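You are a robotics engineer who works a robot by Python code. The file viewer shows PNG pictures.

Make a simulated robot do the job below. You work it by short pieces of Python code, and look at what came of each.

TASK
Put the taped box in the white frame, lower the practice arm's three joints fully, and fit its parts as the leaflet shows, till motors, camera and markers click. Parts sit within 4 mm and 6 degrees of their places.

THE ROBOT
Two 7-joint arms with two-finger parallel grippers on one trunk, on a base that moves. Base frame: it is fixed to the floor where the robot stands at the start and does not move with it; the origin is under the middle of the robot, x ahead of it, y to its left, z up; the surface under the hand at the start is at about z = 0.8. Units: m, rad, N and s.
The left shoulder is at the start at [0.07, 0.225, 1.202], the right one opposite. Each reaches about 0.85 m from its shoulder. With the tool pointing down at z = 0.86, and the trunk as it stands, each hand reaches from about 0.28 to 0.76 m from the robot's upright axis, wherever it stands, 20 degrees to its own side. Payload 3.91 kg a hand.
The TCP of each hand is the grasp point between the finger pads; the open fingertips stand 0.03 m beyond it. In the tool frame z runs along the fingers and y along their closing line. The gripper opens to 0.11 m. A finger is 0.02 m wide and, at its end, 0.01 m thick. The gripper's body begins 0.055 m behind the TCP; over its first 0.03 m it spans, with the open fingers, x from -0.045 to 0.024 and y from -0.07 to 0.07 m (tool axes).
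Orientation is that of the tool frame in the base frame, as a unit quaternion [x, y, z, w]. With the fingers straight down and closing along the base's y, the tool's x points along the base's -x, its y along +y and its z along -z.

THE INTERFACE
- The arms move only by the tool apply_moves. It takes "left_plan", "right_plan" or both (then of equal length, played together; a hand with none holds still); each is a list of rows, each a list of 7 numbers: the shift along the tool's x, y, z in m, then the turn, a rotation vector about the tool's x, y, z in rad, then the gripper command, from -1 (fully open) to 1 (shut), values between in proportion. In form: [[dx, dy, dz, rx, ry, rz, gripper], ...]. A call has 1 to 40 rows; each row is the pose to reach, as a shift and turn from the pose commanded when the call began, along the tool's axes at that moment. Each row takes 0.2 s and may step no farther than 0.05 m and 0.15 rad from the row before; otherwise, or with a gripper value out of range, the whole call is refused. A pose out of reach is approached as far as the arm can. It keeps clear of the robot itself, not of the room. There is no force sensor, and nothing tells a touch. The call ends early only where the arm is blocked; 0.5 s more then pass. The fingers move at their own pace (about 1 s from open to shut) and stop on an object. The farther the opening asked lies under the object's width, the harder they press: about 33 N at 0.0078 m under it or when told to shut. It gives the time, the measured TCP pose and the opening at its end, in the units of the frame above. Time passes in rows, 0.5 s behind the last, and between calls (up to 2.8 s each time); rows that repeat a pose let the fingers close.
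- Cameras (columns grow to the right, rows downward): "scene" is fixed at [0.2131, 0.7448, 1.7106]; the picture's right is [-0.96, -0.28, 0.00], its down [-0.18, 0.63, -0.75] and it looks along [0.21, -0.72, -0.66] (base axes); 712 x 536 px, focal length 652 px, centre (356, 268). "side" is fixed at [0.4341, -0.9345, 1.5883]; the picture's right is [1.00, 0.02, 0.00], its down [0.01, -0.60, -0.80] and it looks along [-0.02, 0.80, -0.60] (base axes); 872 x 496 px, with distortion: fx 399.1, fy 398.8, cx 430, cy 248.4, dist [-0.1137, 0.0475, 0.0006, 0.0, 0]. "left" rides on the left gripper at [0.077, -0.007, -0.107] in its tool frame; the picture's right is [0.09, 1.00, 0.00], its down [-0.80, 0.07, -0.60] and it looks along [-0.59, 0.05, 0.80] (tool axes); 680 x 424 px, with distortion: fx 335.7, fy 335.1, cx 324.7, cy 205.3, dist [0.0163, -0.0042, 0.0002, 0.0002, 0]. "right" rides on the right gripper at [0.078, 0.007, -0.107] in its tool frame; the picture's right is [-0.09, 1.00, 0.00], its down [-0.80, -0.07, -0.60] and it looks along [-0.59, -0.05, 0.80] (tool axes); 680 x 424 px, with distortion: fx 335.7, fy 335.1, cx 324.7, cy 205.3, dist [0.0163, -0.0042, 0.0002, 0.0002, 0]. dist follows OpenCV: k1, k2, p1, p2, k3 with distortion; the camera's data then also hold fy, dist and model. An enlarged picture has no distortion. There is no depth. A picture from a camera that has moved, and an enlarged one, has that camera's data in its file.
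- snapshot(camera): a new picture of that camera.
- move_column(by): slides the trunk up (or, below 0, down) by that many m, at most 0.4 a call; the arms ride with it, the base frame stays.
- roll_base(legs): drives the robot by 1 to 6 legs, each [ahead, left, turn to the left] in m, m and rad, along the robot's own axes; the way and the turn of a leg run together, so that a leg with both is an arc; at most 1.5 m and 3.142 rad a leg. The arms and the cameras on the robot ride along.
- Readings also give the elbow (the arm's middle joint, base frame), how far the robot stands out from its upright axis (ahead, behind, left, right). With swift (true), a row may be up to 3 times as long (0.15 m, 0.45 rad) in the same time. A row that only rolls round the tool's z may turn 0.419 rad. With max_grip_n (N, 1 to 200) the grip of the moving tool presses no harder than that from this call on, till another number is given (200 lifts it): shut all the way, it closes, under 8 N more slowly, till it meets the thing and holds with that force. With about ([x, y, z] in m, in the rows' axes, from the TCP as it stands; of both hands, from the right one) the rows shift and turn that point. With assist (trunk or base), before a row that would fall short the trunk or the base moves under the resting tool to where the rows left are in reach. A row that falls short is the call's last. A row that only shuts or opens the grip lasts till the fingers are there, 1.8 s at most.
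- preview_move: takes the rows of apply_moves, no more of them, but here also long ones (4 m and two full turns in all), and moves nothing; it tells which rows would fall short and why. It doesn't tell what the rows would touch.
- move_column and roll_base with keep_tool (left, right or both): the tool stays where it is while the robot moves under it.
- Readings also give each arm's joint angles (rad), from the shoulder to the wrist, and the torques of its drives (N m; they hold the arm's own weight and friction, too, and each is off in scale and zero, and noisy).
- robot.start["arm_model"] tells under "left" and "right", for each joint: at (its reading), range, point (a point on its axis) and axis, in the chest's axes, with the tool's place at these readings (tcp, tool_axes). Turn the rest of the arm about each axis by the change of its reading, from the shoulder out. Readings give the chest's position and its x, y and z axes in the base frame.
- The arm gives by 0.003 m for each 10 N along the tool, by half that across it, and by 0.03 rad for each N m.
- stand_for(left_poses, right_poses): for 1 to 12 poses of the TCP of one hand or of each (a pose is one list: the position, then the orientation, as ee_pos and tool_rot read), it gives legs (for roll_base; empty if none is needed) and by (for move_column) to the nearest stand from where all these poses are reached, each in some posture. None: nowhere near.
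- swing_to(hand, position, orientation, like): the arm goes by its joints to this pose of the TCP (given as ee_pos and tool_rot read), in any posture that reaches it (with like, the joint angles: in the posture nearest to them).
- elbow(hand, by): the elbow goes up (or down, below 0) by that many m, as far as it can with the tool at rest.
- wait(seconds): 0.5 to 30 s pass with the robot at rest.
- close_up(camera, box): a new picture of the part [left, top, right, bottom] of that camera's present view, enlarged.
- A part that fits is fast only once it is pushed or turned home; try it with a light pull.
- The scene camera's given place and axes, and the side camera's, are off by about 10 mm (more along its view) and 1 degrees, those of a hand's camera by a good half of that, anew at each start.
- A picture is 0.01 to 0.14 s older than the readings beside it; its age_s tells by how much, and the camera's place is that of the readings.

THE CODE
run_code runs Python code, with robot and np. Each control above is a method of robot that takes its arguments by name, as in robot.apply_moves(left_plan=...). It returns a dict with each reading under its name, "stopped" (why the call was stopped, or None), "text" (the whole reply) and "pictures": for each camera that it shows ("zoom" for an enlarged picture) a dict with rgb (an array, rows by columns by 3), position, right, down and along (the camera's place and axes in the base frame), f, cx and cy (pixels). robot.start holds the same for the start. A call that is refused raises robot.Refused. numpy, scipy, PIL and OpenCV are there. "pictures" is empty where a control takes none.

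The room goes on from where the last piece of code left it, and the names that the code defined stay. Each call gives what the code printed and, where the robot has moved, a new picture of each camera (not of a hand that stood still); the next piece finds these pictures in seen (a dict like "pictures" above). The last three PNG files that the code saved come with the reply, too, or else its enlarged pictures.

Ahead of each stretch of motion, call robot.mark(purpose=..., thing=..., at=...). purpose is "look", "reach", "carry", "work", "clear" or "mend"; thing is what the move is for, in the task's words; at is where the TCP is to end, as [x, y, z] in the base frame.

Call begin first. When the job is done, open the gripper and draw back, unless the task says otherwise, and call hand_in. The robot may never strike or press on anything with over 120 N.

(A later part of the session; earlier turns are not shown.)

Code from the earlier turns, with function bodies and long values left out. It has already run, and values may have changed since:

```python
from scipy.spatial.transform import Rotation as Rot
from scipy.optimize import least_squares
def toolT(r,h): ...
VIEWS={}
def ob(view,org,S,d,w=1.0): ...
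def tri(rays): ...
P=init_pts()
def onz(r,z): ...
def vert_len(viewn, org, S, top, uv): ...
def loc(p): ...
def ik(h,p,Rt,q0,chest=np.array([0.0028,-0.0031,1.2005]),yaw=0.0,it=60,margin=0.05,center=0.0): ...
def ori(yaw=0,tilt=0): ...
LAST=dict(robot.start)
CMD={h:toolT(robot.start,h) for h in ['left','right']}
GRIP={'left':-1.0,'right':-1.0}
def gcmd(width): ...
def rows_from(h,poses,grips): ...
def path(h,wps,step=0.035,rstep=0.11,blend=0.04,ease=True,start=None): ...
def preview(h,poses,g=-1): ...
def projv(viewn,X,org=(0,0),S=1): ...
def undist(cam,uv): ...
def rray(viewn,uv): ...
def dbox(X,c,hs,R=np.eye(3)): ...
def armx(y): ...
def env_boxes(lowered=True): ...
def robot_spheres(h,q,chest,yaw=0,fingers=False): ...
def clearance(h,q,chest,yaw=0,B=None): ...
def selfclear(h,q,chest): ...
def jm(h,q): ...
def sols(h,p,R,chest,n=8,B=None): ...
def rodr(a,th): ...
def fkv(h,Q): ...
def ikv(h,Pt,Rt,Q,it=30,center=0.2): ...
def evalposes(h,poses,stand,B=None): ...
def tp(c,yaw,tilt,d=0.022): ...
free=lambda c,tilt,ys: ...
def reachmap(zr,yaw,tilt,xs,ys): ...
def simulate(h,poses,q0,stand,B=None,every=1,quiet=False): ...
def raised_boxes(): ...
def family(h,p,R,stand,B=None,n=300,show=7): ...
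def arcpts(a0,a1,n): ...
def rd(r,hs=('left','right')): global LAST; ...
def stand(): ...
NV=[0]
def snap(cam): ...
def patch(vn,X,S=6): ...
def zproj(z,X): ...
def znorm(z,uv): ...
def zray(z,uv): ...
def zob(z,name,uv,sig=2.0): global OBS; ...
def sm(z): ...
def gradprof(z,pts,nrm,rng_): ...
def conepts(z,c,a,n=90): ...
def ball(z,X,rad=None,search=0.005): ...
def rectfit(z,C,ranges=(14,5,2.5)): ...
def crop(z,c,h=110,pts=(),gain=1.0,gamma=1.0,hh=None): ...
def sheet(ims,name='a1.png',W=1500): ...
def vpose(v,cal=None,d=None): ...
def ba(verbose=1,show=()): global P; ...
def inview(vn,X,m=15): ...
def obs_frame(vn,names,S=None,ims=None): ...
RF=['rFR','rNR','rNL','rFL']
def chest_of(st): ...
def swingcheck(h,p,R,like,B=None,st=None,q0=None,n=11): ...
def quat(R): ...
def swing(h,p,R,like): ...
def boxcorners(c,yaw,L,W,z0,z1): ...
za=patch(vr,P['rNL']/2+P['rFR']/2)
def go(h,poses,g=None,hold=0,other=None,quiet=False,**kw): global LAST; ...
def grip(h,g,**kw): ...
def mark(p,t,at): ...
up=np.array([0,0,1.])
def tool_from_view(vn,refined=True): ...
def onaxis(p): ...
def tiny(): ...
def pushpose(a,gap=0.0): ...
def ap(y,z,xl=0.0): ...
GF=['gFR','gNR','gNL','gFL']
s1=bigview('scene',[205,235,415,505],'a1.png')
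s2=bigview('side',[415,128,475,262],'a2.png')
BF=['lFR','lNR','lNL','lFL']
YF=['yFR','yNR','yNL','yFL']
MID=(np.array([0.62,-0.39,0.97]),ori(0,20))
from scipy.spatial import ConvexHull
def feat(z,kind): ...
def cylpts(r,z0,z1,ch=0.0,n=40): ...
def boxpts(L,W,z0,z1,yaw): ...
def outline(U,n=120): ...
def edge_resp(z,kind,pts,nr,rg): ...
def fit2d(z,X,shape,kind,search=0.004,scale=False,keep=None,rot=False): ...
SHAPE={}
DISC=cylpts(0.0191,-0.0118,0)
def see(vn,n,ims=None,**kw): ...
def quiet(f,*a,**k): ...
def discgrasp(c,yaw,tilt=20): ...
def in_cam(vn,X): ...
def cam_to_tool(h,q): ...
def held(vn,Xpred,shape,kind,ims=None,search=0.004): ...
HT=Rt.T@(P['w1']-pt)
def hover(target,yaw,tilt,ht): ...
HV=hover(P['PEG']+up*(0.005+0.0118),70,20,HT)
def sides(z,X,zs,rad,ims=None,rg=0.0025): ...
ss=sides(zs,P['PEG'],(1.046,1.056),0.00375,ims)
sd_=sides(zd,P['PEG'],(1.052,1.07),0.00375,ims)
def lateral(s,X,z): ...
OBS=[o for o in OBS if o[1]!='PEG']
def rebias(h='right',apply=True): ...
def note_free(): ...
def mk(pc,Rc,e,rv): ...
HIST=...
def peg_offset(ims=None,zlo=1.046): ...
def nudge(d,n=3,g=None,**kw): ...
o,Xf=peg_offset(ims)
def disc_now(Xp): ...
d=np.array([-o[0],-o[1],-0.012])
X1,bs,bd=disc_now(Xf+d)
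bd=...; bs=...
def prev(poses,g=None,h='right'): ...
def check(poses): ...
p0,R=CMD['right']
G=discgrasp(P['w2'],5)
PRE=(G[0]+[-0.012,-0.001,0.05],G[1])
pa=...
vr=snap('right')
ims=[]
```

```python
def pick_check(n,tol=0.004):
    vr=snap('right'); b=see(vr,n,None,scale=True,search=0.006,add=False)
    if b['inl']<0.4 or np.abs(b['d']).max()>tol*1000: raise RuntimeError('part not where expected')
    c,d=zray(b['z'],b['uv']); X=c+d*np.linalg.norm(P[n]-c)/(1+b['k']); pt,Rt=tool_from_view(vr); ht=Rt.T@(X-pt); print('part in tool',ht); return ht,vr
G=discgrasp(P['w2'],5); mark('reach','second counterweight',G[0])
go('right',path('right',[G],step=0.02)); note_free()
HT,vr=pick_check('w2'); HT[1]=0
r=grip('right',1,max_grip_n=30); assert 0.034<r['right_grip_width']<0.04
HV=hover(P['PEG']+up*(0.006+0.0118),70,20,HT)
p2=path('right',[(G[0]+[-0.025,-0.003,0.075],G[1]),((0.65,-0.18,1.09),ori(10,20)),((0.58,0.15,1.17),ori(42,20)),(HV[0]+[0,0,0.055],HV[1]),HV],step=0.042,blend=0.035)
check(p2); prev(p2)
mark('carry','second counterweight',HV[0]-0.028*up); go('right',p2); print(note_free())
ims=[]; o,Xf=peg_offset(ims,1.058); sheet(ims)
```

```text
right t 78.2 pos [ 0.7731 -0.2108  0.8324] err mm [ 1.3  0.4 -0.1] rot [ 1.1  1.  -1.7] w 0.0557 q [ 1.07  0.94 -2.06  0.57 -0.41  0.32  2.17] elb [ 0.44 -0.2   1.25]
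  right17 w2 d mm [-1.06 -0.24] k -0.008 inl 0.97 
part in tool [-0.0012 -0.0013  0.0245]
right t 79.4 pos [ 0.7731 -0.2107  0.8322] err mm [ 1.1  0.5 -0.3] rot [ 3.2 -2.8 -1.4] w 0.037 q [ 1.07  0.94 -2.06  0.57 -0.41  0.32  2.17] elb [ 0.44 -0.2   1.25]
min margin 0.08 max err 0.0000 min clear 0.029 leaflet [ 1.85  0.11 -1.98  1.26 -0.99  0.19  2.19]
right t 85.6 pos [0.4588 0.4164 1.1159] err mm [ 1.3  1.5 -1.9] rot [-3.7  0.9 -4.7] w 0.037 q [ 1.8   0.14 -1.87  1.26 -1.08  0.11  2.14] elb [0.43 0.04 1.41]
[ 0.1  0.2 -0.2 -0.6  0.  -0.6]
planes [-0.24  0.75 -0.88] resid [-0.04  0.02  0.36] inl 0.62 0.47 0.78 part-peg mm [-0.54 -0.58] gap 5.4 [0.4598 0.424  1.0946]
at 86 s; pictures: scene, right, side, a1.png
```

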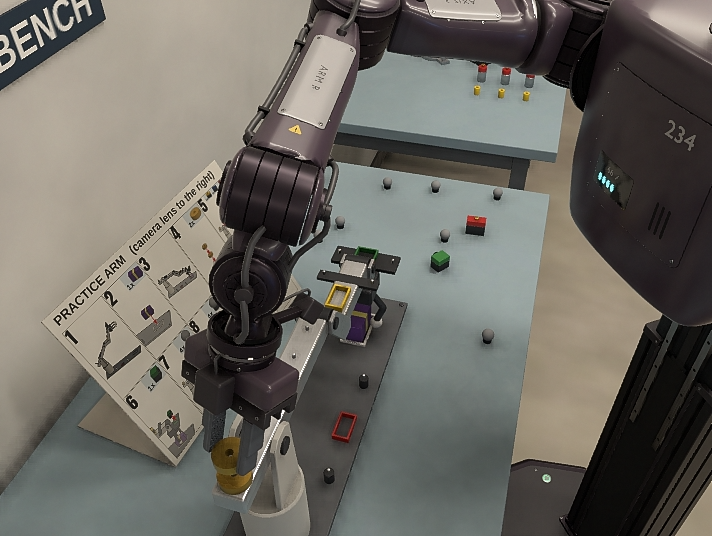

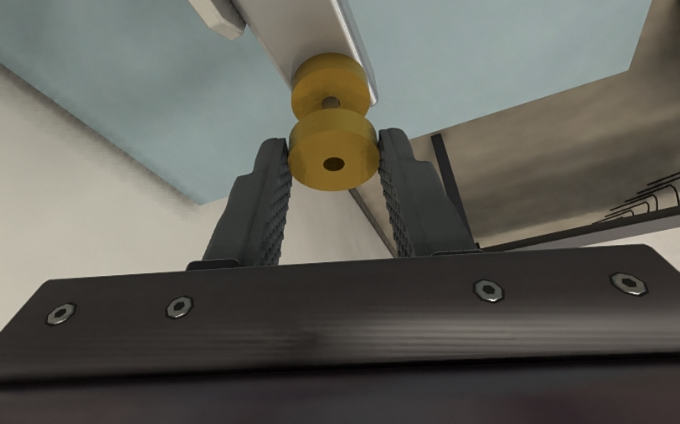

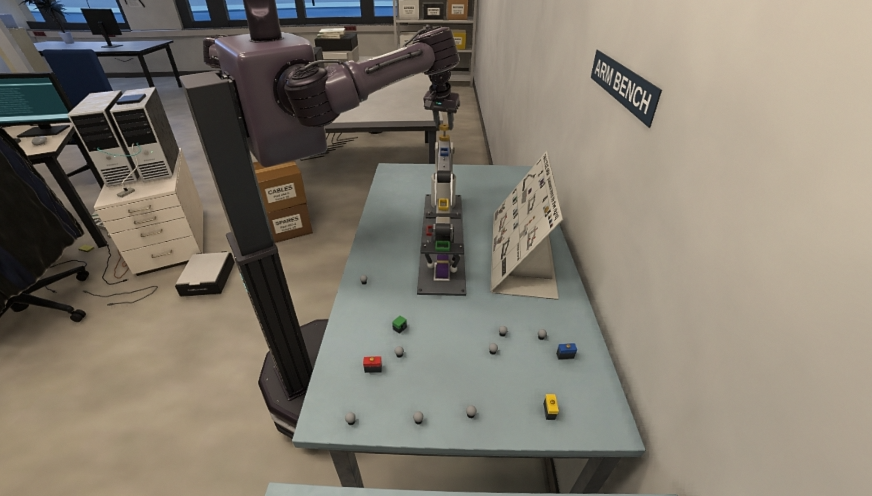

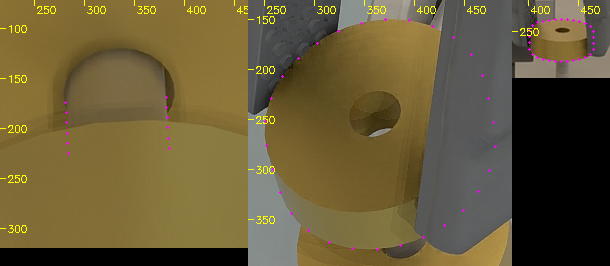

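```python
p0,R=CMD['right']; oo=np.array([-o[0],-o[1],0])
go('right',[(p0+oo+[0,0,-dz],R) for dz in (0.002,0.0045,0.007,0.010,0.013)])
X1,bs,bd=disc_now(Xf+oo-0.013*up)
if abs(X1[2]-(Xf[2]-0.013))<0.002:
    d2=np.array([0,0,1.0559+0.012+0.0002-X1[2]]); nudge(d2,3); X2,bs,bd=disc_now(X1+d2)
def fit3d(items,model,x0,steps,its=(6,3,2,2),prior=None):
    """items: (zoom, kind); model(x)->3D points"""
    x=np.array(x0,float)
    for rg in its:
        A=[];B=[];dbg=[]
        for z,kind in items:
            U=zproj(z,model(x)); hv=ConvexHull(U).vertices; l=np.linalg.norm(np.roll(U[hv],-1,0)-U[hv],axis=1); cs=np.r_[0,np.cumsum(l)]; s=(np.arange(120)+.5)/120*cs[-1]; i=np.searchsorted(cs,s)-1; t=((s-cs[i])/l[i])[:,None]
            sam=lambda U:U[hv[i]]*(1-t)+U[np.roll(hv,-1)[i]]*t
            pts=sam(U); d=(U[np.roll(hv,-1)[i]]-U[hv[i]])/l[i,None]; nr=np.c_[d[:,1],-d[:,0]]
            ppm=z['f']/np.linalg.norm(model(x).mean(0)-vpose(VIEWS[z['view']])[0]); r_=rg*max(1,ppm/6000)
            ss_,G=edge_resp(z,kind,pts,nr,r_); k=G.argmax(1); ok=(k>0)&(k<len(ss_)-1)&(G.max(1)>0.12)&(pts[:,0]>3)&(pts[:,1]>3)&(pts[:,0]<z['rgb'].shape[1]-4)&(pts[:,1]<z['rgb'].shape[0]-4)
            kk=np.clip(k,1,len(ss_)-2); a,b,c=[G[np.arange(120),kk+j] for j in (-1,0,1)]; e=ss_[kk]+0.25*(a-c)/np.minimum(a-2*b+c,-1e-6)
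            J=np.stack([((sam(zproj(z,model(x+np.eye(len(x))[j]*steps[j]*0.01)))-pts)*nr).sum(1)*100 for j in range(len(x))],1); sg=max(1,ppm/8000)
            A.append(J[ok]/sg); B.append(e[ok]/sg); dbg.append(pts[::4])
        nn=[len(b) for b in B]; A=np.vstack(A); B=np.concatenate(B); pr=np.array(prior if prior is not None else np.full(len(x),0.05))
        so=least_squares(lambda u:np.r_[A@u-B,pr*u],np.zeros(len(x)),loss='cauchy',f_scale=0.7); x=x+so.x*steps
    inl=[round(float((np.abs(f)<1.3).sum()/120),2) for f in np.split(so.fun[:len(B)],np.cumsum(nn)[:-1])]
    return x,inl,dbg
def blockmodel(x): return boxcorners(x[:2],np.radians(x[2]),x[3],x[4],x[6],x[5])
ims=[]; PART={}
for n,kind,x0 in [('blue','blue',[*P['kb'][:2],3,0.0397,0.019,0.8335,0.8225]),('yellow','yellow',[*P['ky'][:2],88,0.0397,0.019,0.8335,0.8225]),('red','red',[*P['kr'][:2],3,0.0397,0.019,0.8335,0.8225]),('green','green',[*np.mean([P['g%d'%i][:2] for i in range(1,5)],0),51,0.0285,0.023,0.828,0.816])]:
    it=[(patch(v,[x0[0],x0[1],0.825]),kind) for v in ('scene0','side0')]
    x,inl,dbg=fit3d(it,blockmodel,x0,[.001,.001,2,.001,.001,.001,.001],its=(9,6,3,2)); PART[n]=x; print(n,x,inl)
    for (z,_),d in zip(it,dbg): ims.append(crop(z,d.mean(0)+[0,15],90,d,gamma=0.7))
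sheet(ims)
```

```text
right t 86.9 pos [0.4597 0.4178 1.1049] err mm [1.2 1.9 0.6] rot [-4.2  2.5 -3.9] w 0.037 q [ 1.78  0.14 -1.87  1.26 -1.07  0.1   2.14] elb [0.43 0.04 1.4 ]
disc [0.4606 0.4243 1.0828] vs planned [ 0.3 -0.2  1.2] inl 0.39 0.75
right t 87.8 pos [0.4595 0.4164 1.0904] err mm [1.  0.5 0.8] rot [-4.2  2.5 -3.9] w 0.037 q [ 1.75  0.14 -1.88  1.26 -1.05  0.08  2.13] elb [0.43 0.05 1.39]
disc [0.4604 0.4235 1.0687] vs planned [-0.2 -0.8  0.6] inl 0.38 0.41
blue [ 0.7519 -0.3259  3.8085  0.0391  0.0189  0.8326  0.8204] [0.09, 1.0]
yellow [ 0.6813 -0.4753 88.0924  0.0387  0.0196  0.8349  0.8211] [0.0, 1.0]
red [ 0.2897 -0.3699  2.8573  0.0398  0.0195  0.8345  0.8228] [0.99, 0.88]
green [ 0.3427 -0.2418 52.5715  0.0289  0.0229  0.8285  0.8171] [0.85, 0.81]
at 88 s; pictures: scene, right, side, a1.png
```

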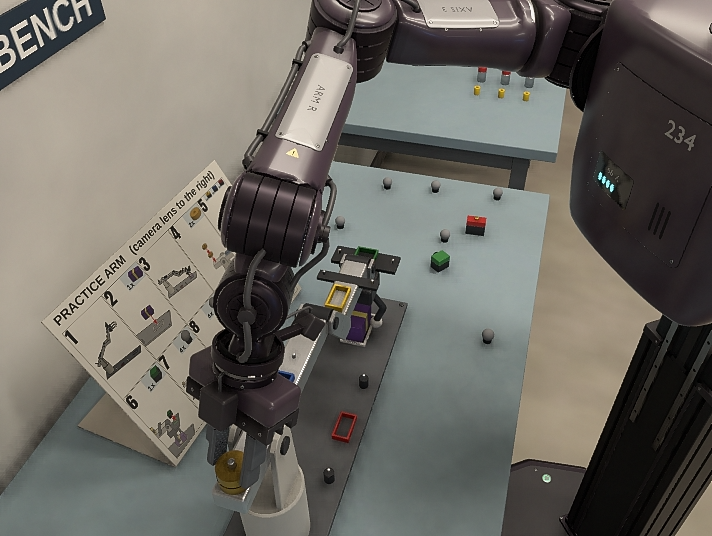

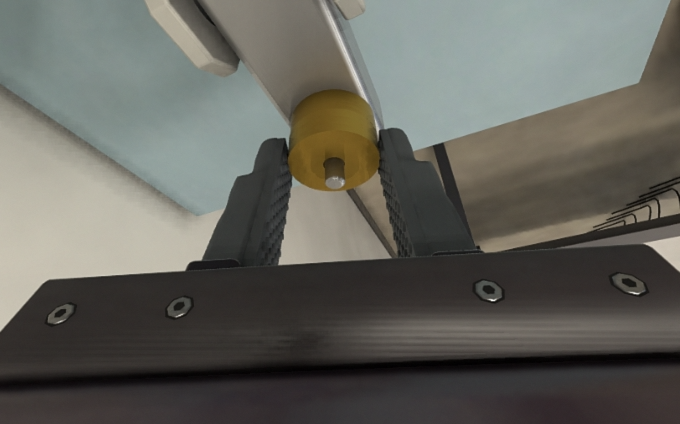

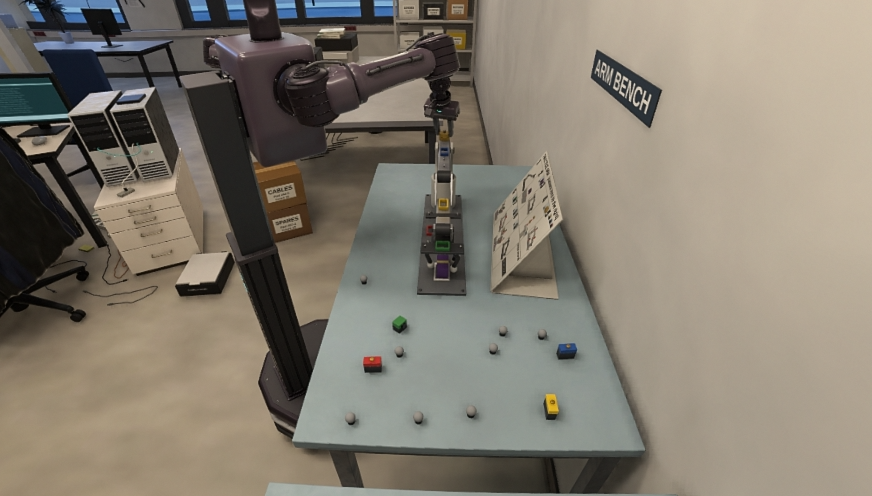

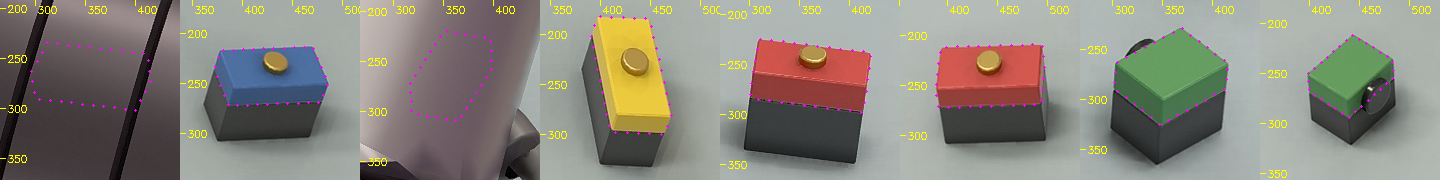

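```python
ML,MW,MH,MC=0.040,0.0195,0.0352,0.012
ZT=0.7992
def partgrasp(c,yaw,tilt,tipz):
    R=ori(yaw,tilt); hx=R[:,0]*[1,1,0]; hx/=np.linalg.norm(hx)
    return (np.array([c[0],c[1],tipz])-hx*0.008*np.tan(np.radians(tilt))-R[:,2]*0.03,R)
p0,R=CMD['right']
xb=PART['blue']; G=partgrasp(xb,xb[2],20,ZT+0.018); PRE=(G[0]+[-0.015,-0.001,0.05],G[1])
pa=path('right',[(p0+0.075*up,R),((0.58,0.15,1.17),ori(42,20)),((0.66,-0.2,1.08),ori(10,20)),PRE],step=0.042,blend=0.04)
check(pa+[G]); prev(pa+path('right',[G],start=PRE))
mark('clear','second counterweight',p0+0.075*up); grip('right',gcmd(0.056))
mark('reach','blue motor',G[0]); go('right',pa,[gcmd(0.056)]*5+[gcmd(0.042)]*(len(pa)-5)); print(note_free())
def block_in_view(vn,x0,kind,dims=(ML,MW,MC),ims=None,free_z=True,search=0.005):
    """pose (x,y,ztop,yaw) of a part's coloured cap from one picture"""
    c=np.array([x0[0],x0[1],x0[2]]); SHAPE['blk']=(boxpts(dims[0],dims[1],-dims[2],0,x0[3]),kind); b=quiet(see,vn,'blk',None,X=c,add=False,search=search,scale=True); z=b['z']
    cc,d=zray(z,b['uv']); c=cc+d*np.linalg.norm(c-cc)/(1+b['k']) if free_z else onz((cc,d),x0[2])
    x,inl,dbg=fit3d([(z,kind)],lambda x:boxcorners(x[:2],np.radians(x[3]),dims[0],dims[1],x[2]-dims[2],x[2]),[*c,x0[3]],[.001,.001,.001,2],prior=[.05,.05,.05 if free_z else 30,.05])
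    if ims is not None:
        e=np.ptp(dbg[0],axis=0); ims.append(crop(z,(dbg[0].max(0)+dbg[0].min(0))/2,int(min(e[0]/2+25,z['rgb'].shape[1]//2-1)),dbg[0],gamma=0.7,hh=int(min(e[1]/2+25,z['rgb'].shape[0]//2-1))))
    return x,inl[0],z
vr=snap('right'); ims=[]; x,inl,z=block_in_view(vr,[xb[0],xb[1],ZT+MH,xb[2]],'blue',ims=ims); print(x,inl)
x2,inl,dbg=fit3d([(z,'blue'),(patch('side0',x[:3]),'blue'),(patch('scene0',x[:3]),'blue')],blockmodel,[x[0],x[1],x[3],ML,MW,x[2],x[2]-MC],[.001,.001,2,.001,.001,.001,.001]); print(x2,inl)
sheet(ims)
```

```text
min margin 0.17 max err 0.0000 min clear 0.088 table [ 0.92  1.09 -1.92  0.51 -0.36  0.44  2.04]
right t 88.8 pos [0.4595 0.4167 1.0909] err mm [1.  0.8 1.3] rot [ 0.2 -4.4 -2. ] w 0.0558 q [ 1.75  0.14 -1.88  1.26 -1.05  0.07  2.13] elb [0.43 0.05 1.39]
right t 94.9 pos [ 0.7304 -0.3271  0.8977] err mm [0.8 0.3 2.3] rot [ 2.1 -4.8  2.9] w 0.0422 q [ 1.32  1.36 -2.17  0.95 -0.45  0.28  2.  ] elb [ 0.4  -0.31  1.32]
[ 0.1  0.   0.2 -0.  -0.5  0.2]
[ 0.7516 -0.3274  0.8366  3.8374] 0.82
[ 0.752  -0.3275  3.7956  0.0385  0.0199  0.8335  0.823 ] [0.83, 0.56, 0.6]
at 95 s; pictures: scene, right, side, a1.png
```

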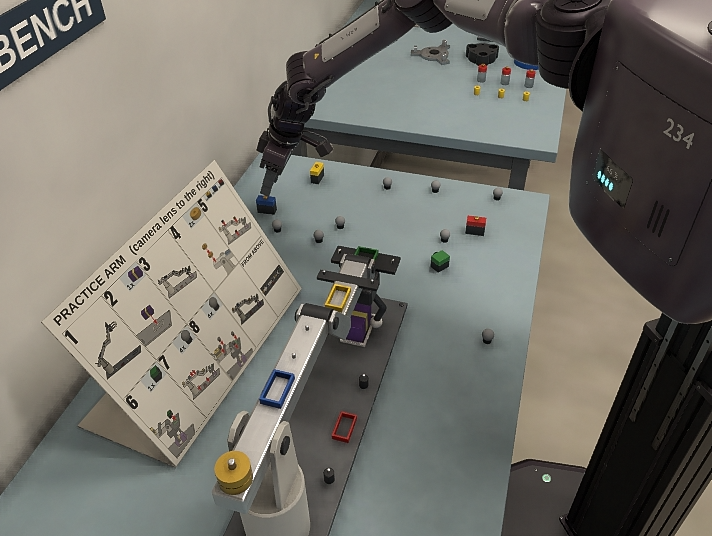

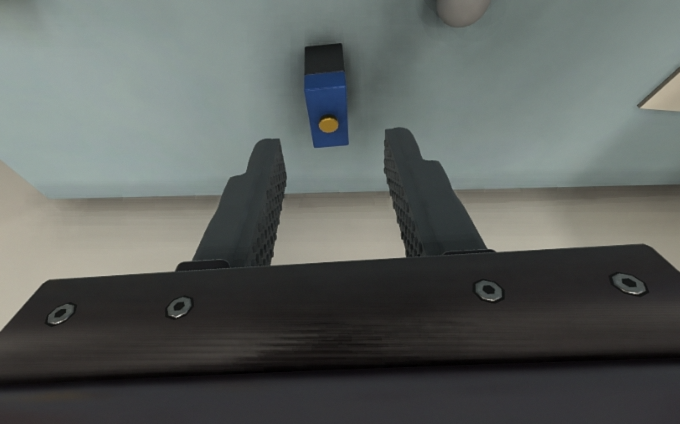

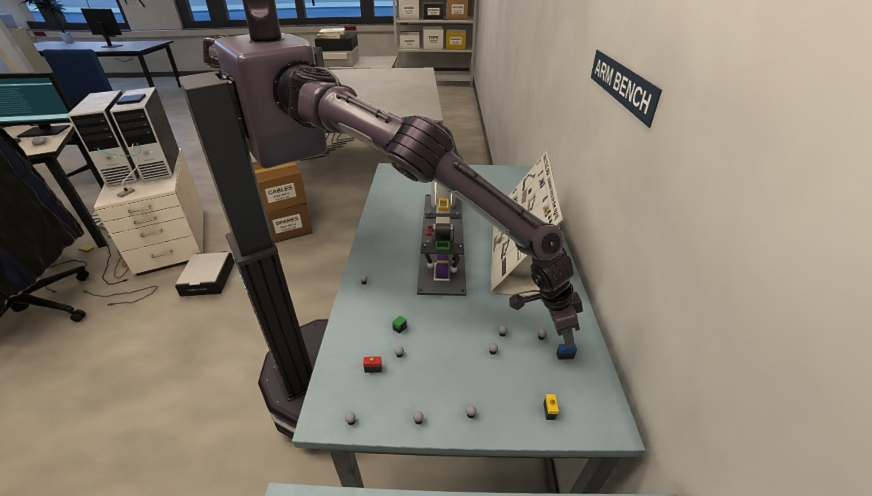

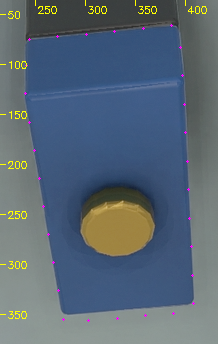

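```python
c=np.array([0.752,-0.3273,ZT+MH]); G=partgrasp(c,3.8,20,ZT+0.018); mark('reach','blue motor',G[0])
go('right',path('right',[G],step=0.02)); note_free()
vr=snap('right'); ims=[]; x,inl,z=block_in_view(vr,[*c,3.8],'blue',ims=ims,free_z=False); print(x,inl)
assert inl>0.35 and np.linalg.norm(x[:2]-c[:2])<0.005
pt,Rt=tool_from_view(vr); HT=Rt.T@(x[:3]-pt); HT[1]=0; print(HT)
r=grip('right',1,max_grip_n=200); assert 0.016<r['right_grip_width']<0.021
SB=np.mean([P[n] for n in BF],0); YAW=-1.05
HV=hover(SB+up*(0.005+MH),90+YAW,20,HT)
p2=path('right',[(G[0]+[-0.02,0,0.08],G[1]),((0.65,-0.18,1.09),ori(20,20)),((0.56,0.10,1.18),ori(55,20)),(HV[0]+[0,0,0.055],HV[1]),HV],step=0.042,blend=0.035)
check(p2); prev(p2)
mark('carry','blue motor',HV[0]-0.015*up); go('right',p2); print(note_free())
vr=snap('right'); pt,Rt=tool_from_view(vr); Xh=pt+Rt@HT
B=Xh+boxpts(ML,MW,-MH,0,90+YAW); F=np.array([P[n] for n in BF])
zh=patch(vr,SB+0.015*up,2.8); zs=patch('scene0',SB+0.015*up); zd=patch('side0',SB+0.015*up)
sheet([crop(zh,(340,212),200,zproj(zh,np.vstack([B,F])),hh=210,gamma=0.7),crop(zs,(356,268),200,zproj(zs,np.vstack([B,F])),hh=210,gamma=0.7),crop(zd,(436,248),100,zproj(zd,np.vstack([B,F])),hh=210,gamma=0.7)])
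```

```text
right t 96.2 pos [ 0.7453 -0.3283  0.8457] err mm [ 0.6 -0.5  0.3] rot [ 2.1 -4.8  3.1] w 0.0422 q [ 1.03  1.14 -2.13  0.63 -0.26  0.43  2.17] elb [ 0.42 -0.26  1.26]
[ 0.7521 -0.3264  0.8348  3.9076] 0.79
[-0.004   0.      0.0139]
right t 97.1 pos [ 0.7457 -0.3282  0.8454] err mm [ 0.9 -0.4 -0. ] rot [ 2.  -2.5  3. ] w 0.0192 q [ 1.02  1.14 -2.13  0.62 -0.26  0.43  2.17] elb [ 0.42 -0.26  1.26]
min margin 0.04 max err 0.0000 min clear 0.100 column [ 1.88  0.56 -1.96  1.72 -0.96  0.15  1.83]
right t 102.8 pos [0.4591 0.2944 1.1048] err mm [ 0.9  0.5 -0.8] rot [5.  1.5 1.4] w 0.0192 q [ 1.77  0.6  -1.8   1.73 -1.08  0.07  1.79] elb [ 0.47 -0.08  1.39]
[ 0.1  0.  -0.1  0.1  0.1 -0.1]
at 103 s; pictures: scene, right, side, a1.png
```

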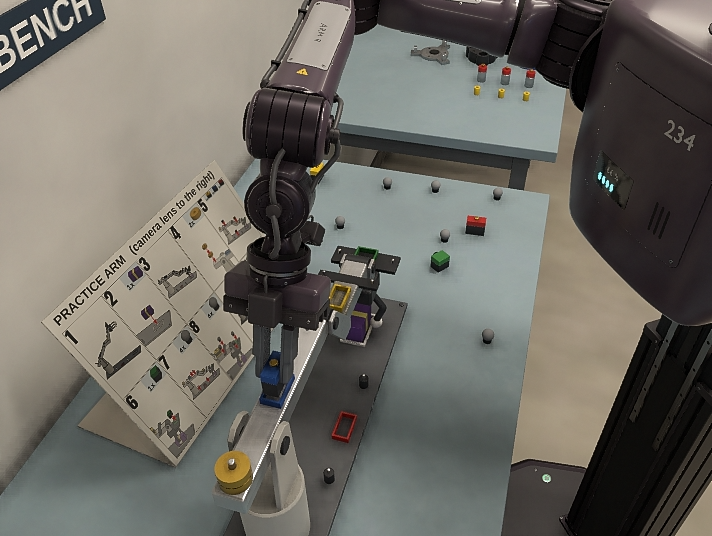

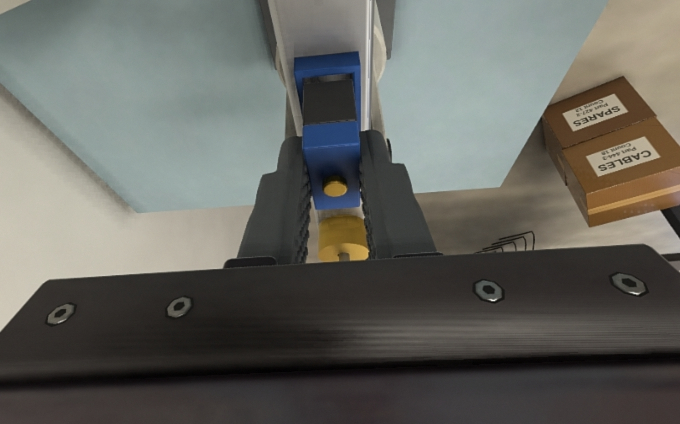

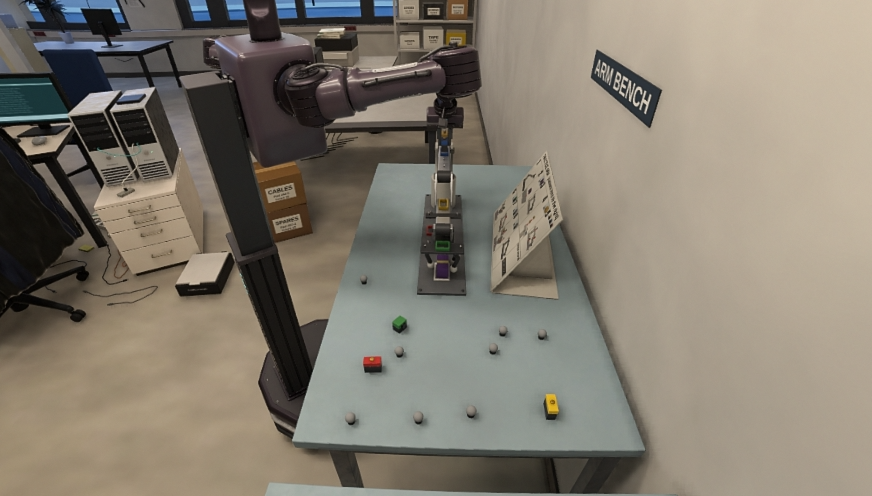

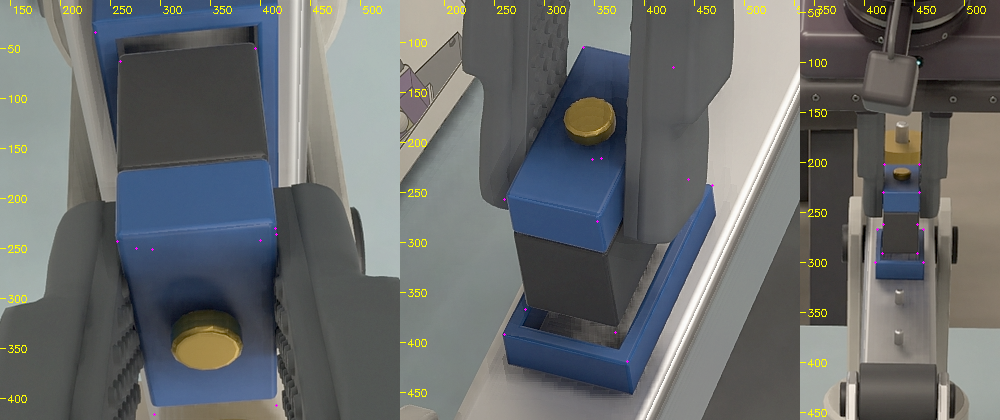

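```python
def wrapz(img,vn,org,S=6):
    v=VIEWS[vn]; return dict(rgb=img,f=v['f']*S,cx=(v['cx']-org[0])*S,cy=(v['cy']-org[1])*S,view=vn)
ZS1=wrapz(s1,'scene0',(205,235)); ZS2=wrapz(s2,'side0',(415,128))
def Rz(d): return Rot.from_euler('z',d,degrees=True).as_matrix()
def ring(L,W,z): c=np.array([[sx*L/2,sy*W/2,z] for sx,sy in [(1,1),(-1,1),(-1,-1),(1,-1)]]); return [(c[i],c[(i+1)%4]) for i in range(4)]
def posts(L,W,z0,z1): return [(np.array([sx*L/2,sy*W/2,z0]),np.array([sx*L/2,sy*W/2,z1])) for sx,sy in [(1,1),(-1,1),(-1,-1),(1,-1)]]
def place(E,c,R): return np.array(E)@R.T+c
def socket_geo(c,yaw,L,W,t,H):
    R=Rz(yaw); E=ring(L,W,0)+ring(L-2*t,W-2*t,0)+ring(L,W,-H)+ring(L-2*t,W-2*t,-H)+posts(L,W,-H,0)
    S=[(c+R@[s*(L-t)/2,0,-H/2],np.array([t/2,W/2,H/2]),R) for s in(1,-1)]+[(c+R@[0,s*(W-t)/2,-H/2],np.array([L/2,t/2,H/2]),R) for s in(1,-1)]
    return place(E,c,R),S
def block_geo(c,R,L,W,H,C):
    E=ring(L,W,0)+ring(L,W,-C)+ring(L,W,-H)+posts(L,W,-H,-C)+posts(L,W,-C,0)
    return place(E,c,R),[(c+R@[0,0,-H/2],np.array([L/2,W/2,H/2]),R)]
def hand_solids(pt,Rt,w):
    S=[(pt+Rt@[-0.01,0,-0.098],np.array([0.037,0.06,0.047]),Rt)]
    for s in(1,-1): S+=[(pt+Rt@[0,s*(w/2+0.0058),0.02],np.array([0.0112,0.0062,0.0115]),Rt),(pt+Rt@[0,s*(w/2+0.0095),-0.02],np.array([0.0118,0.0098,0.034]),Rt)]
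    return S
def hidden(c,X,S,eps=0.0003):
    hid=np.zeros(len(X),bool)
    for cc,hs,R in S:
        o=(c-cc)@R; d=(X-c)@R; d=np.where(np.abs(d)<1e-9,1e-9,d); h=np.maximum(hs-eps,1e-4); t1=(-h-o)/d; t2=(h-o)/d
        tn=np.minimum(t1,t2).max(1); tf=np.maximum(t1,t2).min(1); hid|=(tn<tf)&(tn<1)&(tf>0)
    return hid
def fitedges(zs,model,x0,steps,prior,its=(1.6,1.0,0.6,0.4,0.3),extra=(),thr=0.25):
    """model(x,z)->(edges Nx2x3 as seen by that view, solids); its: search ranges in mm"""
    x=np.array(x0,float); steps=np.array(steps,float); prior=np.array(prior,float)
    for rg in its:
        A=[];B=[];dbg=[];tot=[]
        for z in zs:
            E,S=model(x,z); c=vpose(VIEWS[z['view']])[0]; ppm=z['f']/np.linalg.norm(E.mean((0,1))-c); ie=[];ts=[]
            for i,e in enumerate(E):
                l=np.linalg.norm(e[1]-e[0]); n=int(l/0.0012); m=min(0.3,0.001/l); ie+=[i]*n; ts+=list(np.linspace(m,1-m,n))
            ie=np.array(ie); ts=np.array(ts)[:,None]; sam=lambda E:E[ie,0]*(1-ts)+E[ie,1]*ts
            X=sam(E); v=~hidden(c,X,list(S)+list(extra)); pts=zproj(z,X); d=zproj(z,E[ie,1])-zproj(z,E[ie,0]); d/=np.linalg.norm(d,axis=1)[:,None]+1e-9; nr=np.c_[d[:,1],-d[:,0]]
            v&=(pts[:,0]>4)&(pts[:,1]>4)&(pts[:,0]<z['rgb'].shape[1]-5)&(pts[:,1]<z['rgb'].shape[0]-5)
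            if v.sum()<3: dbg.append(pts[:1]); tot.append(1); A.append(np.zeros((0,len(x)))); B.append(np.zeros(0)); continue
            ss_,G=edge_resp(z,'any',pts[v],nr[v],max(2.0,rg*ppm/1000)); G2=G*np.exp(-0.5*(ss_/ss_.max()/1.3)**2); k=G2.argmax(1); ok=(k>0)&(k<len(ss_)-1)&(G.max(1)>thr)
            kk=np.clip(k,1,len(ss_)-2); a,b,cc=[G[np.arange(len(G)),kk+j] for j in (-1,0,1)]; e=ss_[kk]+np.clip(0.25*(a-cc)/np.minimum(a-2*b+cc,-1e-6),-.5,.5)
            J=np.stack([((zproj(z,sam(model(x+np.eye(len(x))[j]*steps[j]*0.01,z)[0]))-pts)*nr).sum(1)[v]*100 for j in range(len(x))],1); sg=max(1,ppm/7000)
            A.append(J[ok]/sg); B.append(e[ok]/sg); dbg.append(pts[v][::2]); tot.append(v.sum())
        nn=[len(b) for b in B]; A=np.vstack(A); B=np.concatenate(B); dev=(x-np.array(x0))/steps
        so=least_squares(lambda u:np.r_[A@u-B,0*u],np.zeros(len(x)),max_nfev=1)
        u=np.zeros(len(x))
        for _ in range(12):
            w=1/(1+((A@u-B)/max(0.7,rg))**2) if _ else np.ones(len(B)); u=np.linalg.solve(A.T@(A*w[:,None])+np.diag(prior**2),A.T@(w*B)-prior**2*dev)
        x=x+u*steps; f=A@u-B
    inl=['%d/%d'%((np.abs(g)<1.3).sum(),t) for g,t in zip(np.split(f,np.cumsum(nn)[:-1]),tot)]
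    return x,inl,dbg
def boxcrop(z,pts,m=20,**k):
    e=np.ptp(pts,axis=0); return crop(z,(pts.max(0)+pts.min(0))/2,int(min(e[0]/2+m,z['rgb'].shape[1]//2-1)),pts,gamma=0.7,hh=int(min(e[1]/2+m,z['rgb'].shape[0]//2-1)))
ARMSOL=[(ap(-0.0266,0.964),np.array([0.029,0.0165,0.0165]),Rz(YAW)),(ap(0.162,1.028),np.array([0.026,0.018,0.018]),Rz(YAW)),(ap(0.045,0.964),np.array([0.018,0.065,0.015]),Rz(YAW))]
SOCK={}; ims=[]
for n,F,yaw,L,W in [('blue',BF,90+YAW,0.0465,0.0265),('yellow',YF,90+YAW,0.0465,0.0265),('green',GF,YAW,0.0365,0.0285),('red',RF,90+YAW,0.0465,0.0265)]:
    c=np.mean([P[k] for k in F],0); zs=[ZS1,ZS2] if n!='red' else [ZS1,za]
    x,inl,dbg=fitedges(zs,lambda x,z:socket_geo(x[:3],*x[3:]),[*c,yaw,L,W,0.003,0.010],[.001]*3+[1]+[.001]*4,[.5,.5,.5,3,.5,.5,.5,.5],extra=ARMSOL,its=(1.0,0.8,0.5,0.4,0.3))
    SOCK[n]=x; print(n,x,inl,np.round(1000*(x[:3]-c),1))
    for z,d in zip(zs,dbg): ims.append(boxcrop(z,d))
sheet(ims)
```

```text
blue [ 0.4585  0.3022  1.0535 89.034   0.0471  0.0271  0.0031  0.0095] ['347/351', '367/381'] [ 0.1 -0.1 -0.3]
yellow [ 0.4543  0.0726  0.9885 89.1221  0.0475  0.0272  0.0032  0.01  ] ['196/203', '245/256'] [0.1 0.3 0.1]
green [ 0.4517 -0.0777  0.9485 -0.9111  0.0372  0.031   0.0031  0.0098] ['139/142', '340/340'] [-0.  -0.1 -0.8]
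red [ 0.4163  0.1829  0.8181 89.0723  0.0472  0.0273  0.0033  0.0092] ['342/351', '334/343'] [ 0.2 -0.  -0.6]
at 103 s; pictures: a1.png
```

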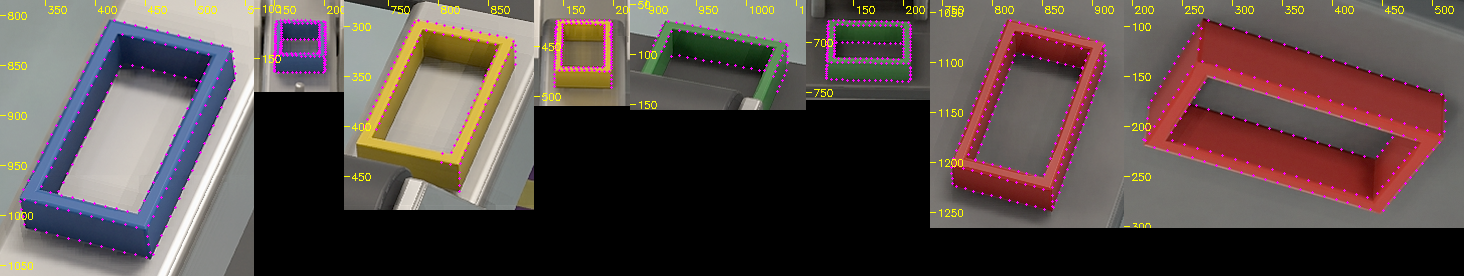

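```python
DIM={'motor':[0.0398,0.0198,0.0352,0.012],'green':[0.0295,0.0235,0.029,0.0115]}
def block_offset(sock,dims,Xh,yaw,freedims=False,show=True,views=('hand','scene0','side0'),extra=None,its=(2.0,1.4,1.0,0.6,0.4,0.3),name='a1.png'):
    vr=snap('right'); pt,Rt=tool_from_view(vr); sk=SOCK[sock]; mid=(sk[:3]+Xh-0.006*up)/2
    zs=[]
    for v in views:
        if v=='hand':
            zs.append(patch(vr,mid,2.5))
        else: zs.append(patch(v,mid))
    ex=hand_solids(pt,Rt,LAST['right_grip_width'])+list(ARMSOL if extra is None else extra)
    def model(x,z):
        R=Rot.from_rotvec([np.radians(x[4]),np.radians(x[5]),0]).as_matrix()@Rz(x[3]); E1,S1=block_geo(x[:3],R,*x[6:10]); E2,S2=socket_geo(sk[:3],*sk[3:]); E=np.vstack([E1,E2]); S=S1+S2
        if z['view']==vr: E=E+x[10:13]; S=[(c+x[10:13],h,R) for c,h,R in S]
        return E,S
    pd=1.0 if freedims else 60
    x,inl,dbg=fitedges(zs,model,[*Xh,yaw,0,0,*dims,0,0,0],[.001]*3+[1]*3+[.001]*7,[.3,.3,.3,1,2,2,pd,pd,pd,pd,.6,.6,.6],extra=ex,its=its)
    R=Rot.from_rotvec([np.radians(x[4]),np.radians(x[5]),0]).as_matrix(); bot=x[:3]-R[:,2]*x[8]; o=bot-sk[:3]
    print('bottom - socket top mm',np.round(o*1000,2),'dyaw %.2f tilt %.2f %.2f'%((x[3]-sk[3]+90)%180-90,x[4],x[5]),'dims',x[6:10],'cam',np.round(x[10:13]*1000,1),inl,'above seat %.2f'%(1000*(o[2]+sk[7])))
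    if show: sheet([boxcrop(z,d) for z,d in zip(zs,dbg)],name)
    return o,x
o,x=block_offset('blue',DIM['motor'],Xh,90+YAW,freedims=True)
```

```text
bottom - socket top mm [-0.22 -1.    5.01] dyaw 0.30 tilt -0.04 0.12 dims [0.0398 0.0198 0.0348 0.0109] cam [ 0.  -0.4 -0.7] ['241/276', '292/350', '483/519'] above seat 14.54
at 103 s; pictures: a1.png
```

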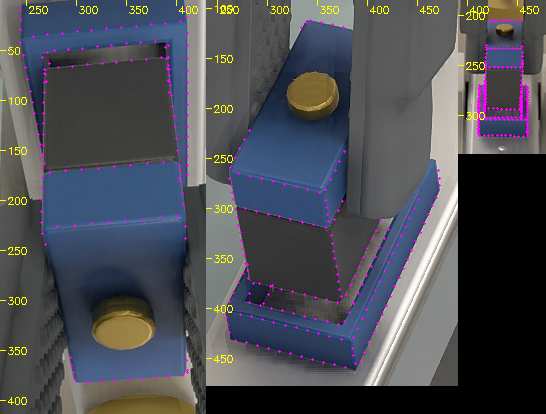

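```python
DIM['motor']=[0.0398,0.0198,0.0348,0.011]; MH=0.0348
def corrected(o,dyaw,about):
    p0,R=CMD['right']; Q=Rz(-dyaw); return about+Q@(p0-about)-np.array([o[0],o[1],0]),Q@R
def descend(pc,R,dzs,**kw): return go('right',[(pc-up*d,R) for d in dzs],**kw)
pc,R=corrected(o,0.3,x[:3])
mark('carry','blue motor',pc-0.0145*up)
r=descend(pc,R,[0.0015,0.003,0.005,0.0075,0.010]); print(r['right_joint torques'])
o1,x1=block_offset('blue',DIM['motor'],x[:3]-[o[0],o[1],0.010],90+YAW)
```

```text
right t 104.3 pos [0.459  0.296  1.0956] err mm [ 0.5  1.1 -0. ] rot [3.5 1.  0.8] w 0.0192 q [ 1.77  0.59 -1.84  1.73 -1.04  0.06  1.8 ] elb [ 0.47 -0.08  1.39]
[11.12, 0.0, 11.68, -1.11, 0.37, -0.12, 0.03]
bottom - socket top mm [-0.58 -0.25 -4.19] dyaw -0.03 tilt 0.14 0.33 dims [0.0398 0.0198 0.0348 0.011 ] cam [-0.6  1.  -0.7] ['229/264', '244/266', '481/544'] above seat 5.34
at 104 s; pictures: scene, right, side, a1.png
```

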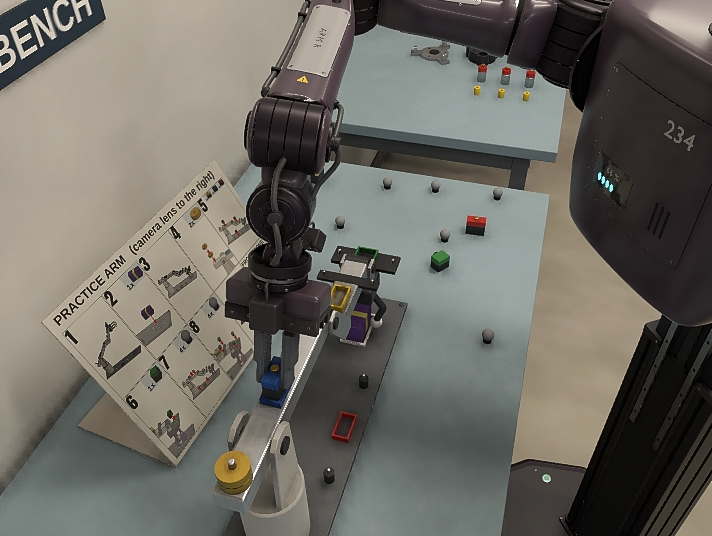

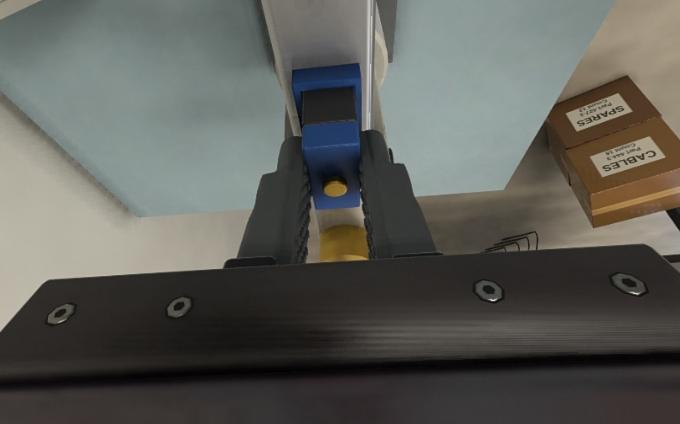

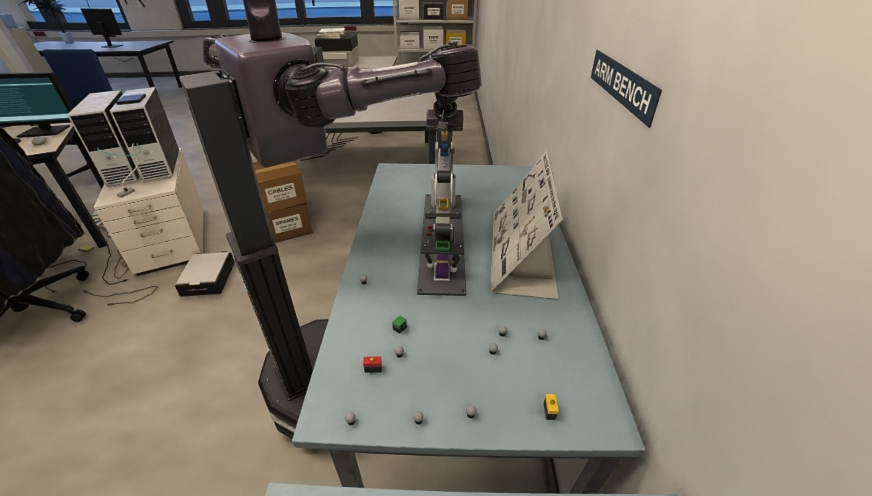

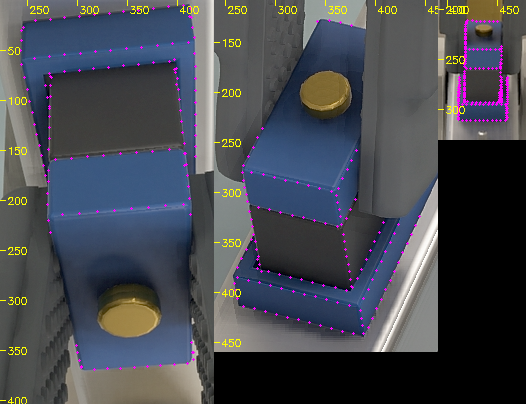

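```python
pc,R=corrected(o1*0.7,0,x1[:3]); gap=o1[2]+SOCK['blue'][7]
mark('work','blue motor',pc-gap*up)
r=descend(pc,R,[0.002,0.004,gap+0.001,gap+0.003,gap+0.005,gap+0.007]); print(r['right_joint torques'])
SEAT=(pc-gap*up,R)
o2,x2=block_offset('blue',DIM['motor'],SOCK['blue'][:3]+up*(MH-SOCK['blue'][7]+0.0005),90+YAW)
```

```text
right t 105.6 pos [0.4589 0.2963 1.091 ] err mm [-0.   1.2  7.7] rot [ 3.4 -1.3 -2.4] w 0.0192 q [ 1.76  0.59 -1.84  1.72 -1.03  0.06  1.79] elb [ 0.47 -0.08  1.39]
[6.89, -0.75, 4.32, -0.53, -1.19, 0.03, -0.03]
bottom - socket top mm [-0.35  0.17 -8.9 ] dyaw -0.19 tilt 0.18 0.45 dims [0.0398 0.0198 0.0348 0.011 ] cam [-0.7  1.1 -1. ] ['210/255', '218/240', '422/473'] above seat 0.63
at 106 s; pictures: scene, right, side, a1.png
```

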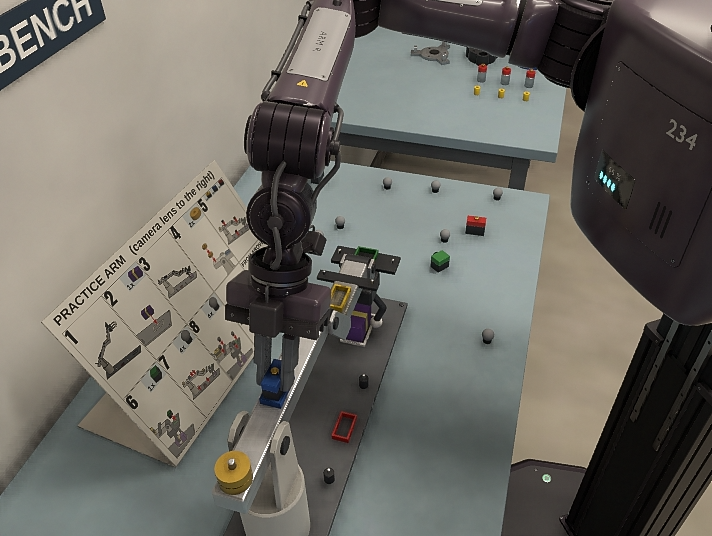

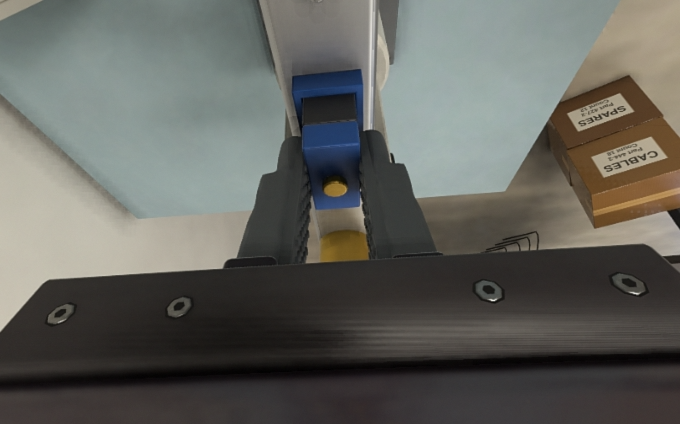

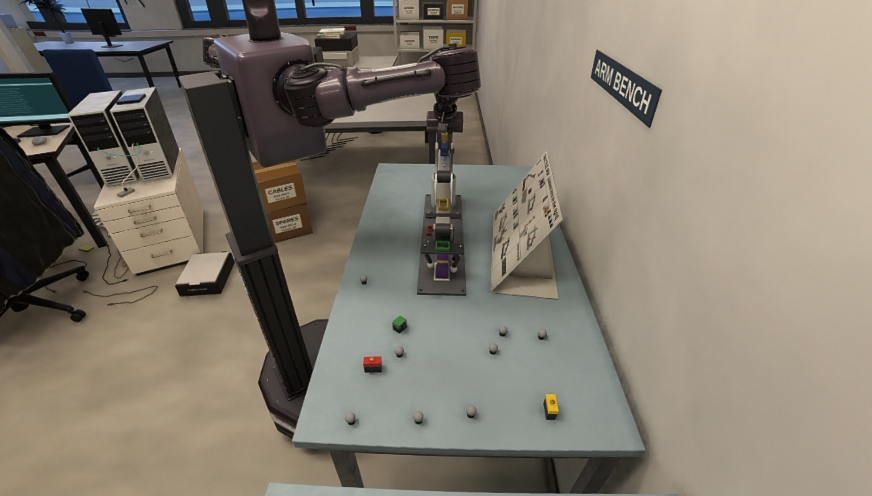

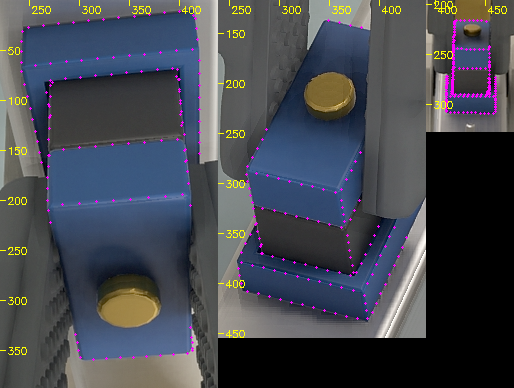

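```python
mark('work','blue motor',SEAT[0]+0.003*up)
r=descend(*SEAT,[0.003,0.0,-0.002,-0.0032]); print(r['right_joint torques'])
o3,x3=block_offset('blue',DIM['motor'],x2[:3],90+YAW,show=False); print('rise mm',1000*(o3-o2)[2]); tiny()
```

```text
right t 106.7 pos [0.4589 0.2964 1.091 ] err mm [-0.   1.3 -2.5] rot [ 3.5  1.5 -1.9] w 0.0192 q [ 1.76  0.59 -1.84  1.73 -1.04  0.05  1.8 ] elb [ 0.47 -0.08  1.39]
[12.85, 2.05, 13.49, -1.28, 0.17, -0.22, 0.03]
bottom - socket top mm [-0.35  0.15 -8.87] dyaw -0.18 tilt 0.09 0.51 dims [0.0398 0.0198 0.0348 0.011 ] cam [-0.7  1.1 -0.9] ['211/254', '218/240', '427/475'] above seat 0.66
rise mm 0.022894547631047146
at 107 s; pictures: scene, side, t.png
```

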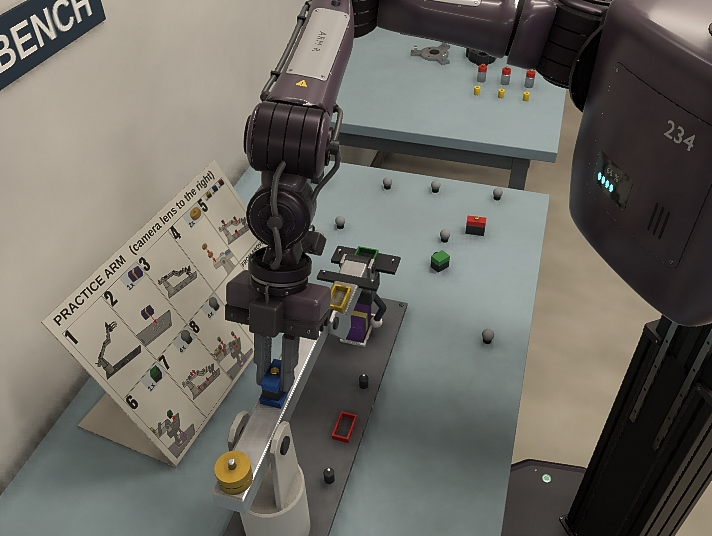

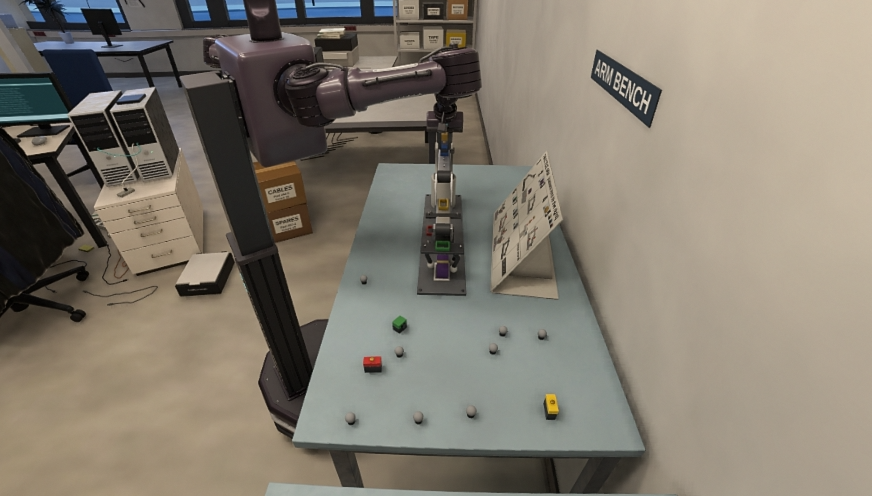

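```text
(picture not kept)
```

```python
def lastcam(x): return VIEWS['right%d'%NV[0]]['pos']-x[10:13]
c3=lastcam(x3)
mark('clear','blue motor',CMD['right'][0]+0.06*up)
r=grip('right',gcmd(0.042)); print(r['right_joint torques'])
o4,x4=block_offset('blue',DIM['motor'],x2[:3],90+YAW,show=False); print('hand sprang by mm',np.round(1000*(lastcam(x4)-c3),2)); tiny()
ims=[]
xy=PART['yellow']; x,inl,dbg=fitedges([patch('side0',[*xy[:2],0.82])],lambda x,z:block_geo(np.array([x[0],x[1],ZT+MH]),Rz(x[2]),*DIM['motor']),xy[:3],[.001,.001,1],[.1,.1,.1]); print(x,inl); YEL=x
for z in [1.30,1.347,1.40,1.44]:
    st=(*stand()[:3],z)
    L=[partgrasp(YEL,YEL[2]-90,t,ZT+0.018) for t in (20,30)]+[partgrasp(YEL,YEL[2]-180,t,ZT+0.018) for t in (0,20)]+[partgrasp(SOCK['yellow'],y,t,1.02) for y,t in [(-1,20),(-1,30),(89,0),(89,20),(-91,0)]]
    print(z,np.round(evalposes('right',L,st)[0],2))
```

```text
right t 107.8 pos [0.4598 0.2948 1.0927] err mm [ 0.9 -0.3 -0.8] rot [ 0.7  1.6 -2. ] w 0.0422 q [ 1.76  0.59 -1.84  1.72 -1.04  0.06  1.8 ] elb [ 0.47 -0.08  1.39]
[11.34, -0.41, 12.39, -1.16, 0.8, -0.14, 0.04]
bottom - socket top mm [-0.23  0.14 -8.92] dyaw -0.24 tilt 0.05 0.23 dims [0.0398 0.0198 0.0348 0.011 ] cam [ 0.6  1.3 -0.4] ['296/347', '312/337', '577/624'] above seat 0.61
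hand sprang by mm [ 0.63 -1.02  2.73]
[ 0.6812 -0.4754 87.1862] ['273/281']
1.3 [ 0.66  0.81 -1.    0.35 -1.    0.07  0.22  0.24 -1.  ]
1.347 [ 0.32  0.57 -1.   -1.    0.11  0.14  0.19  0.26 -1.  ]
1.4 [-1.   -1.   -1.   -1.    0.27  0.26  0.12  0.36 -1.  ]
1.44 [-1.   -1.   -1.   -1.    0.37  0.35  0.27  0.43  0.1 ]
at 108 s; pictures: scene, right, side, t.png
```

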